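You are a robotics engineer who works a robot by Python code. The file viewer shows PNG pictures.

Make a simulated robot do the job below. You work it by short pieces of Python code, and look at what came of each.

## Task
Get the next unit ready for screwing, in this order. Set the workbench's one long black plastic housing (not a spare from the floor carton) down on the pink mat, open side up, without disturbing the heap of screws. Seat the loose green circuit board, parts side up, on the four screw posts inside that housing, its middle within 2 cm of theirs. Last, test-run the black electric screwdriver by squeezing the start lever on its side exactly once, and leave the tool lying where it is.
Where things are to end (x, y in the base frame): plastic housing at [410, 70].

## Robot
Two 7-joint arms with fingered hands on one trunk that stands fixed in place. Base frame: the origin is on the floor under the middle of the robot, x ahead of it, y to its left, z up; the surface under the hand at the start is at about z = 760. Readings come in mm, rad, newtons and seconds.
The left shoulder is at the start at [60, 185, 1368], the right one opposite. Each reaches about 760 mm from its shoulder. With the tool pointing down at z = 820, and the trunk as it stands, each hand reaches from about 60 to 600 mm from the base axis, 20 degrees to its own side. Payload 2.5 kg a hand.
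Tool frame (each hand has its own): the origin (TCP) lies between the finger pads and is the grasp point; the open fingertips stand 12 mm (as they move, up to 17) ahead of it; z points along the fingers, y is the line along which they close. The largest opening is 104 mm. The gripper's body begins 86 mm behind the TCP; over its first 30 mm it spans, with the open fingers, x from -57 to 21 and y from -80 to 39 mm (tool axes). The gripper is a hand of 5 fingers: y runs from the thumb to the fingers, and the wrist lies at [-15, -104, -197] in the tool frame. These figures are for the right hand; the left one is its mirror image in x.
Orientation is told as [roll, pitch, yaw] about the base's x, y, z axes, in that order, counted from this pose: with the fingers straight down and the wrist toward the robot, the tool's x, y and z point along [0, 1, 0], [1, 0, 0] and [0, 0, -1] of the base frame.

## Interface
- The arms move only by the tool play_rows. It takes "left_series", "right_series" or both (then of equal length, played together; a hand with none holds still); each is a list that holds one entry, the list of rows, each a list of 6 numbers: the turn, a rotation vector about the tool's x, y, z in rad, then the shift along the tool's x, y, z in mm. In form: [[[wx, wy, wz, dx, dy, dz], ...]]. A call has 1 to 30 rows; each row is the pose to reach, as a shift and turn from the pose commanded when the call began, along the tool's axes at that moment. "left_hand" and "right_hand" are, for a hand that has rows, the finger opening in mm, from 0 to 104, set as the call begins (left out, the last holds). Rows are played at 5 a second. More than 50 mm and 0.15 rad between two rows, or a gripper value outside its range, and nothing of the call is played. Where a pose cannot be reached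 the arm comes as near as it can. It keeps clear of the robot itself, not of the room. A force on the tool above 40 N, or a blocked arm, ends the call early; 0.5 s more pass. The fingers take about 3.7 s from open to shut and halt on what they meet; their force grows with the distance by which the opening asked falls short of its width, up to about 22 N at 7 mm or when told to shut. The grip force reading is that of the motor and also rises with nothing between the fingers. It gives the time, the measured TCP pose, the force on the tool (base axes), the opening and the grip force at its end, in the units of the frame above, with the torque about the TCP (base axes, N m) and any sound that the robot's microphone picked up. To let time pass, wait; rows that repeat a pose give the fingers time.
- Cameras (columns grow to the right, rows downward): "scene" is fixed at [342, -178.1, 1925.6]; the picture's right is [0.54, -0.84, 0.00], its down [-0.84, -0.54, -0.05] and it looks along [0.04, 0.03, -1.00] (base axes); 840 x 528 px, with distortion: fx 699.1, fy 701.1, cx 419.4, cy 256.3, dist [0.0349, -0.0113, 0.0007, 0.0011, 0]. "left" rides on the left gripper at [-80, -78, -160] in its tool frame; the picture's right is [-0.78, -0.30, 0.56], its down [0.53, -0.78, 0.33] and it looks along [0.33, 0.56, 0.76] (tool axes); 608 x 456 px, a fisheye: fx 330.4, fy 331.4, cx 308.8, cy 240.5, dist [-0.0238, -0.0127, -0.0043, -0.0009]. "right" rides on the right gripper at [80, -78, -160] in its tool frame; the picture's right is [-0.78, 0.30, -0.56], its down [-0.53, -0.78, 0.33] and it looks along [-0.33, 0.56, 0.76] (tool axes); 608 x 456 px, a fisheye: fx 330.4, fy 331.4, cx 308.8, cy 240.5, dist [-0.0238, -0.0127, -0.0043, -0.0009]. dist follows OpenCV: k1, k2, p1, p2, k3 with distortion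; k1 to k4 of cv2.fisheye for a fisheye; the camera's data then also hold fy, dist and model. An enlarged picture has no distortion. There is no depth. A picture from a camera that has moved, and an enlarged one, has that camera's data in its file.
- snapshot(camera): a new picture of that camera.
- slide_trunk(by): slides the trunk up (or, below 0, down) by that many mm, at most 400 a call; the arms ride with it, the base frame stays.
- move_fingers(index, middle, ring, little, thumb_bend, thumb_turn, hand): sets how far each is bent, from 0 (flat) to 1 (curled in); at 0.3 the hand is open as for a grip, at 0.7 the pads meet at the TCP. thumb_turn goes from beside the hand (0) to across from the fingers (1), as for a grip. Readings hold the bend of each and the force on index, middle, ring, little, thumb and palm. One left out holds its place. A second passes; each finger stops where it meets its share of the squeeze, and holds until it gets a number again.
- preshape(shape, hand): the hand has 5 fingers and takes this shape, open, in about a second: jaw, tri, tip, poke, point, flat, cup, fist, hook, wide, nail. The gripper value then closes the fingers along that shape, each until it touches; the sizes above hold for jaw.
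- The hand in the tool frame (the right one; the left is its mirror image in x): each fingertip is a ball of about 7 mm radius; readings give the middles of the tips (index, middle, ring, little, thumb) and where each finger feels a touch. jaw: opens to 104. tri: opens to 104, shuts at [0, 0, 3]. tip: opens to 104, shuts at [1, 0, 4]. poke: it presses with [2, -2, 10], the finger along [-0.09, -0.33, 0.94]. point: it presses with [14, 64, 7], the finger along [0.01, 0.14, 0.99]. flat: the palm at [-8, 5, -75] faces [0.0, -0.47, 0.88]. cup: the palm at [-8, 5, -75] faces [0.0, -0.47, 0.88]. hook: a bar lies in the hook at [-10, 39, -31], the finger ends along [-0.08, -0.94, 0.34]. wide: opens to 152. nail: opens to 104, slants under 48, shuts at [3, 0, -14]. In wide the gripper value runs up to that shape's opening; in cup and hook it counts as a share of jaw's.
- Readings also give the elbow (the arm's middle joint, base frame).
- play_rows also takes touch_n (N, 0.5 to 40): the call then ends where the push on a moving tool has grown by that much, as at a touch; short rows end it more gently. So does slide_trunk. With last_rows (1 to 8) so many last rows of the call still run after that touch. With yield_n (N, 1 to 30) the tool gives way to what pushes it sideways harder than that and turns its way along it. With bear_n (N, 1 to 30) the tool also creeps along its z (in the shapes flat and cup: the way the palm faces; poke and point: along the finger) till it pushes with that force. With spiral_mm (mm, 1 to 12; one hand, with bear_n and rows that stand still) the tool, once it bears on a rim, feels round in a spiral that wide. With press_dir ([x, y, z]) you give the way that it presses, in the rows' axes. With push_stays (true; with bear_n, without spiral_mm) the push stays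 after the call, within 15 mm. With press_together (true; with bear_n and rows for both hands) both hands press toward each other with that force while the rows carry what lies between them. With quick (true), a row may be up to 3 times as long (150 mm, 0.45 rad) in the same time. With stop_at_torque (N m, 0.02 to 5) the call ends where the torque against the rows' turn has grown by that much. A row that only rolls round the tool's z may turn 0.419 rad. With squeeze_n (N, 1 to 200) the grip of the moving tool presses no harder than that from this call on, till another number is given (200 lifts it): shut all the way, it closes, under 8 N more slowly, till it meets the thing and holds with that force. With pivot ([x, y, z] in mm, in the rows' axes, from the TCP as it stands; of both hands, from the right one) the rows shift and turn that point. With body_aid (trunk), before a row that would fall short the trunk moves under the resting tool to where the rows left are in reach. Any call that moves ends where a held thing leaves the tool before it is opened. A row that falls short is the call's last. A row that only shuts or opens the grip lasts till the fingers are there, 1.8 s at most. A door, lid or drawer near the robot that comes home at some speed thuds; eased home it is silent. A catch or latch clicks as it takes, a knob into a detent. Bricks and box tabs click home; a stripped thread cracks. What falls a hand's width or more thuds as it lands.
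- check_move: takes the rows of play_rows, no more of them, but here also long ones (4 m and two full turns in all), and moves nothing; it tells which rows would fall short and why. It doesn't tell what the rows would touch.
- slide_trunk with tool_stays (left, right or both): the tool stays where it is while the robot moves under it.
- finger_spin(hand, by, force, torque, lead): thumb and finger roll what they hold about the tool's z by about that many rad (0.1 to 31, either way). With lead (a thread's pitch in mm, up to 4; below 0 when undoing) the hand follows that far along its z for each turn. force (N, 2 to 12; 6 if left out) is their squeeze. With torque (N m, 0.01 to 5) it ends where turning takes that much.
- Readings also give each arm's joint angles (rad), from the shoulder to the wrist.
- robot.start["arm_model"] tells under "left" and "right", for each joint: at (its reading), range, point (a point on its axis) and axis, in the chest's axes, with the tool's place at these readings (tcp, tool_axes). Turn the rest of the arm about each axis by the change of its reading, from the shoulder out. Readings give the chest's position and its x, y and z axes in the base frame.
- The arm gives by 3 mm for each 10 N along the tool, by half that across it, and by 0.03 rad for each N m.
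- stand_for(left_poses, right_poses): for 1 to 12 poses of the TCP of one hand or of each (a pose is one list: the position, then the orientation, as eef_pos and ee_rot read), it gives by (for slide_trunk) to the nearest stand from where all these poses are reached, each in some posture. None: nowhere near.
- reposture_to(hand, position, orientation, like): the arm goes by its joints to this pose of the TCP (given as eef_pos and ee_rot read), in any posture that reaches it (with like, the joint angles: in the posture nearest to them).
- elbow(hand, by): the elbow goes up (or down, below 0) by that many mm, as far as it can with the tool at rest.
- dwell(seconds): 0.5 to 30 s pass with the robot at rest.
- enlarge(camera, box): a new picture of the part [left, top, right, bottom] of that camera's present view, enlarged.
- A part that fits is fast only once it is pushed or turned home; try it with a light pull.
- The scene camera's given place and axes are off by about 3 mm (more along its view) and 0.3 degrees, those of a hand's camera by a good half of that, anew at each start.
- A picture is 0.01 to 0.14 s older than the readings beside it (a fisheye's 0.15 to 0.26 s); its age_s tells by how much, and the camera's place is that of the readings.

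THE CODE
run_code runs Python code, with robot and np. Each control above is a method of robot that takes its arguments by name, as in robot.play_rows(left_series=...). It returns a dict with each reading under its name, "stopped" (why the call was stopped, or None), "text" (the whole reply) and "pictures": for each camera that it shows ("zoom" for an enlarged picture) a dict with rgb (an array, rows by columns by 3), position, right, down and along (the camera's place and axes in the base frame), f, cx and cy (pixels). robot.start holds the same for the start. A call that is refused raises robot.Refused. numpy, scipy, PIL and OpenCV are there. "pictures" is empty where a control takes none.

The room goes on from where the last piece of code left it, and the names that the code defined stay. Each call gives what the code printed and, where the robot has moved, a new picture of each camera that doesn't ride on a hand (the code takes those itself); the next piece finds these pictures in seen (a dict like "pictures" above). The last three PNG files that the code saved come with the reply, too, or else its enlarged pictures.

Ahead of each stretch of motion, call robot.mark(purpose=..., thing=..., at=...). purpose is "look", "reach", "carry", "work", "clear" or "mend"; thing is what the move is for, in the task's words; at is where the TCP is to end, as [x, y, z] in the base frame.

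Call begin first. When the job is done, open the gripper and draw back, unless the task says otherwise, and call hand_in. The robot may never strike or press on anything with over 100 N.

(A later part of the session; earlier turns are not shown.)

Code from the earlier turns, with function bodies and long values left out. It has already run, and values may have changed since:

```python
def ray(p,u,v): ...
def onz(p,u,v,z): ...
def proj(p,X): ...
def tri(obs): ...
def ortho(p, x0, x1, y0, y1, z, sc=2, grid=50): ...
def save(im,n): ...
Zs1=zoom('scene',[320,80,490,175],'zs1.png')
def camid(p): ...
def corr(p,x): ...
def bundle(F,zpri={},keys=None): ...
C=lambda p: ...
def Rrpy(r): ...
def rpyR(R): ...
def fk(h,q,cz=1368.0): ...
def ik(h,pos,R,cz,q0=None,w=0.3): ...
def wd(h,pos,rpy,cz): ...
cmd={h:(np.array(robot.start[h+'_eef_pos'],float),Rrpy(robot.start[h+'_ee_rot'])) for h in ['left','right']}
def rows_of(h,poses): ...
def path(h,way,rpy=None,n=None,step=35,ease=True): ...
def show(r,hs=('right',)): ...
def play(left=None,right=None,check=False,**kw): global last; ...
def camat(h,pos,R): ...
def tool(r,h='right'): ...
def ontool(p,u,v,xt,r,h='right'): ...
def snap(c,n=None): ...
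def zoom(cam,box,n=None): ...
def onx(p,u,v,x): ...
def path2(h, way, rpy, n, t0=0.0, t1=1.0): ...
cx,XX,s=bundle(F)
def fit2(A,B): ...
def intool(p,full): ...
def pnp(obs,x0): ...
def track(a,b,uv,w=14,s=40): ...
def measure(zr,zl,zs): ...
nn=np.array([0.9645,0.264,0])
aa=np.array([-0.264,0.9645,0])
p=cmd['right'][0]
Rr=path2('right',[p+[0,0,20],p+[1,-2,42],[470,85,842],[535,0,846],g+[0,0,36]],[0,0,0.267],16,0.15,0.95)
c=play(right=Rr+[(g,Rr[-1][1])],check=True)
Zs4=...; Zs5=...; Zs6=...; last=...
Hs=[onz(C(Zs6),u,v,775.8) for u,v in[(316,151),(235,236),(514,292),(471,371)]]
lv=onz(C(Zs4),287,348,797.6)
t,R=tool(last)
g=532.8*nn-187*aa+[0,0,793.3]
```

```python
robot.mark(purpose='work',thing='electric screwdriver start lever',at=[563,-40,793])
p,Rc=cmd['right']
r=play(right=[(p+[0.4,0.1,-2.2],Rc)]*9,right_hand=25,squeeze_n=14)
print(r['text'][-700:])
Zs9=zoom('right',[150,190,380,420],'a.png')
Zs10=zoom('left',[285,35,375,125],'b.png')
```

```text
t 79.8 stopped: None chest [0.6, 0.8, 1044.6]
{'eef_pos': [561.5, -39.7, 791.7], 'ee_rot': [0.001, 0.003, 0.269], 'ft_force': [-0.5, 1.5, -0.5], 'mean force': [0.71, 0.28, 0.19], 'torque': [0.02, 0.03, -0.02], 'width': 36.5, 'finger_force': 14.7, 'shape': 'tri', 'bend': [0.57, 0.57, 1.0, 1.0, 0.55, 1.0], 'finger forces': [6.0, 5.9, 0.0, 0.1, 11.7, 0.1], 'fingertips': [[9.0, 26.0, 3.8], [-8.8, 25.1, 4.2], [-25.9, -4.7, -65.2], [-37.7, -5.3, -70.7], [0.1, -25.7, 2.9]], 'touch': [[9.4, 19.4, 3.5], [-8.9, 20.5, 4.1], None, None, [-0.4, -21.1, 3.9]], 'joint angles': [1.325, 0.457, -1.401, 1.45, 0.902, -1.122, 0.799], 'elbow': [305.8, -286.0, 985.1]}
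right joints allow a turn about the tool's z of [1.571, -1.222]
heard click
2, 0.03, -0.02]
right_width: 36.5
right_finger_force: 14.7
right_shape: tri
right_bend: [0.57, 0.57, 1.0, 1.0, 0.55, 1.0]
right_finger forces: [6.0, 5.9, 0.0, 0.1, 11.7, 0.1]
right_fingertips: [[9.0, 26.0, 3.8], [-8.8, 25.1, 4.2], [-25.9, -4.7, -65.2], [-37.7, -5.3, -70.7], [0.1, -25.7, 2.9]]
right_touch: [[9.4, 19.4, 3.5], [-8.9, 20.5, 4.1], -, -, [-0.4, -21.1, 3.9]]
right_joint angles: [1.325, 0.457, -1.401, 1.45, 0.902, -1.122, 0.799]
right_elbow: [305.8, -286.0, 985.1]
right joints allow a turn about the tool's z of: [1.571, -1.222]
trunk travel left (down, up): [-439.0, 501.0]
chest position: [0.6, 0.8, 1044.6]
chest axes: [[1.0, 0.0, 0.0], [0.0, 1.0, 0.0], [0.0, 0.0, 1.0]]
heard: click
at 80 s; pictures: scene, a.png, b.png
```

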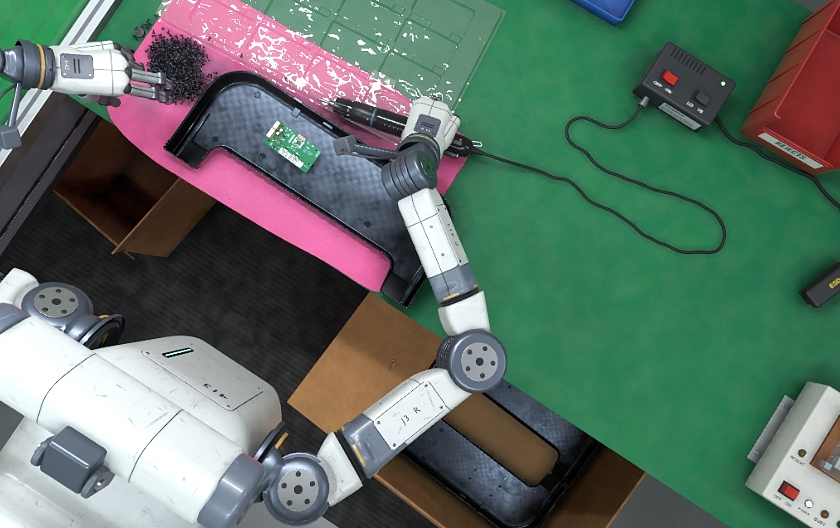

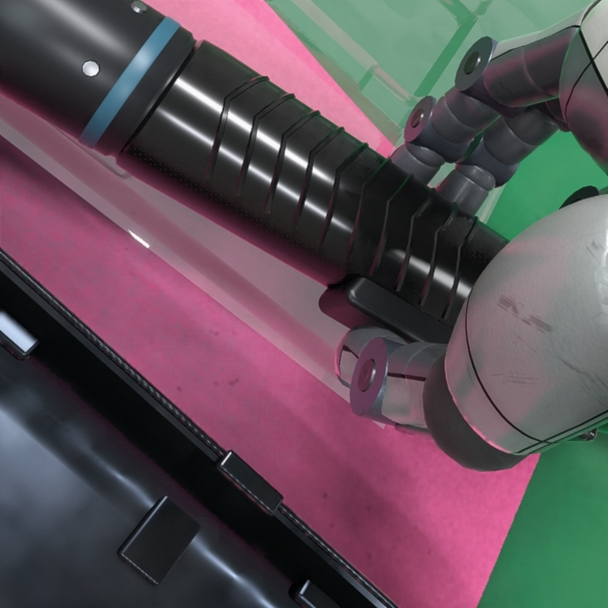

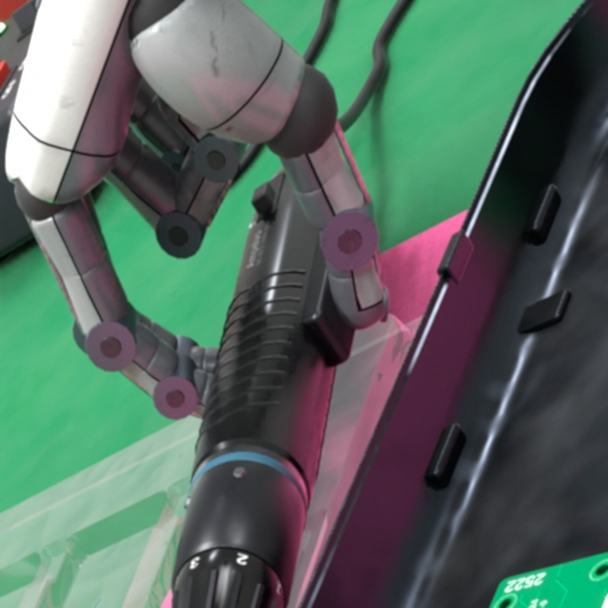

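```python
robot.mark(purpose='clear',thing='electric screwdriver',at=[520,-150,890])
r=play(right=[cmd['right']]*4,right_hand=62)
if r['right_width']>55:
    p=cmd['right'][0]
    Rr=path2('right',[p+[0,0,20],p+[0,0,42],[548,-80,874],[520,-150,890]],[0,-.1,0.15],12,0.3)
    c=play(right=Rr,check=True)
    if 'every row is in reach' in c['text']: r=play(right=Rr)
Ze1=zoom('scene',[320,80,490,175],'a.png')
Ze2=zoom('scene',[120,20,480,310],'b.png')
Ze3=zoom('left',[310,80,430,200],'c.png')
```

```text
t 81.9 stopped: None chest [0.6, 0.8, 1044.6]
{'eef_pos': [561.5, -39.8, 791.6], 'ee_rot': [0.001, 0.003, 0.269], 'ft_force': [0.0, -0.2, 0.5], 'mean force': [0.1, -0.09, 0.0], 'torque': [0.0, -0.01, 0.02], 'width': 62.0, 'finger_force': 0.0, 'shape': 'tri', 'bend': [0.46, 0.46, 0.95, 0.96, 0.46, 0.99], 'finger forces': [0.0, 0.0, 0.1, 0.0, 0.0, 0.0], 'fingertips': [[8.8, 38.3, 3.4], [-9.3, 38.0, 3.4], [-23.9, -7.3, -55.9], [-35.5, -8.1, -62.5], [-0.5, -38.9, 2.2]], 'joint angles': [1.323, 0.457, -1.401, 1.452, 0.901, -1.122, 0.799], 'elbow': [303.5, -286.4, 988.1]}
right joints allow a turn about the tool's z of [1.571, -1.222]
every row is in reach
right fingertips at the last pose, as now bent (base frame): [[556.0, -136.0, 891.0], [558.0, -154.0, 891.0], [510.0, -177.0, 946.0], [510.0, -188.0, 952.0], [481.0, -156.0, 884.0]]
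t 84.6 stopped: None chest [-0.2, 0.4, 1044.4]
{'eef_pos': [519.1, -150.0, 891.8], 'ee_rot': [0.003, -0.102, 0.15], 'ft_force': [0.2, 0.7, -0.3], 'torque': [0.03, -0.01, 0.01], 'width': 62.0, 'finger_force': 0.1, 'shape': 'tri', 'bend': [0.46, 0.46, 0.95, 0.96, 0.46, 0.99], 'finger forces': [0.1, 0.0, 0.1, 0.0, 0.0, 0.0], 'fingertips': [[8.8, 38.3, 3.4], [-9.3, 38.0, 3.4], [-26.0, -7.5, -54.8], [-35.5, -8.1, -62.5], [-0.5, -38.9, 2.2]], 'joint angles': [1.422, 0.901, -1.264, 1.902, 0.991, -1.274, 0.862], 'elbow': [238.4, -383.8, 1025.3]}
right joints allow a turn about the tool's z of [2.618, -2.269]
at 85 s; pictures: scene, a.png, b.png, c.png
```

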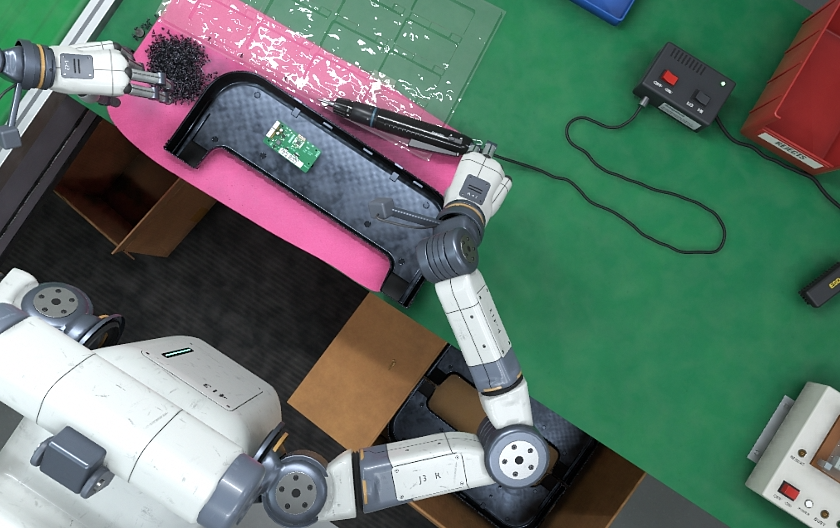

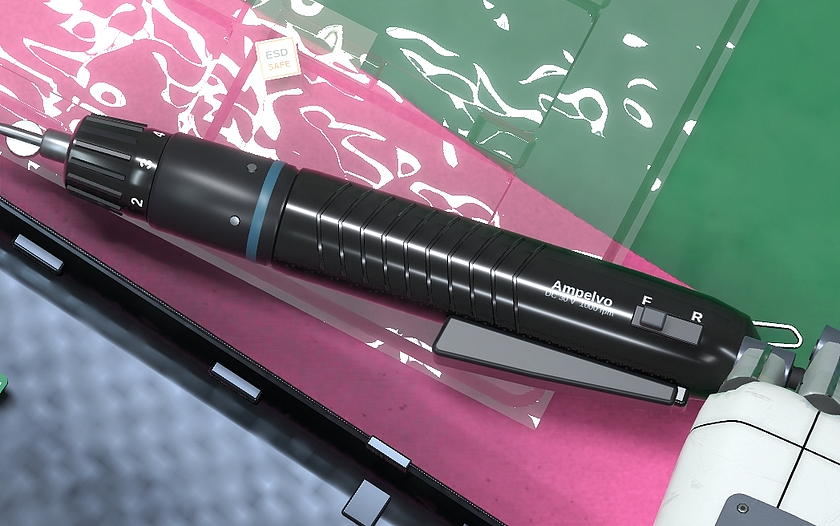

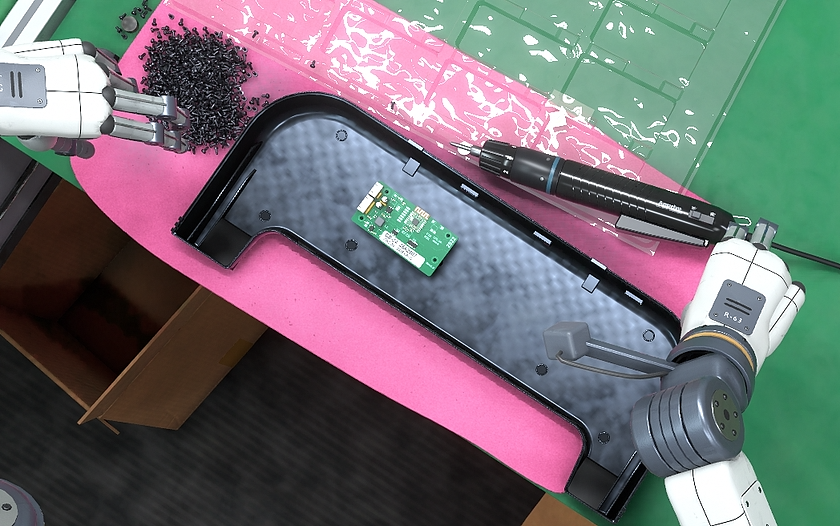

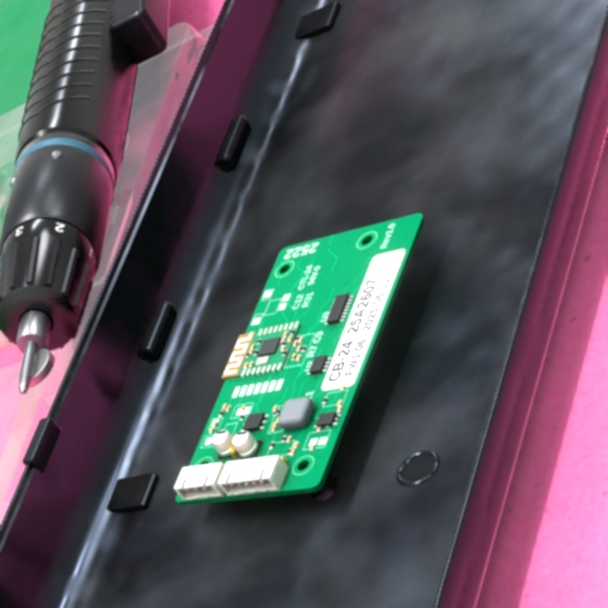

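```python
a=onz(C(Ze2),172,230,792);b=onz(C(Ze2),614,522,792);f=onz(C(Ze2),500,199,792)
print(a.round(1),b.round(1),f.round(1),'middle',((a[0]+b[0])/4+f[0]/2).round(1),((a[1]+b[1])/2).round(1))
print('screwdriver shift',(onz(C(Ze1),234,221,804.4)-onz(C(Zs1),236,215,804.4)).round(1))
```

```text
[316.9 302.5 792. ] [ 312.7 -174.3  792. ] [500.8  69.9 792. ] middle 407.8 64.1
screwdriver shift [-2.  -0.5  0. ]
at 85 s; pictures: none, as the robot has not moved
```

Request:
hand_in()

```text
Handed in.
```

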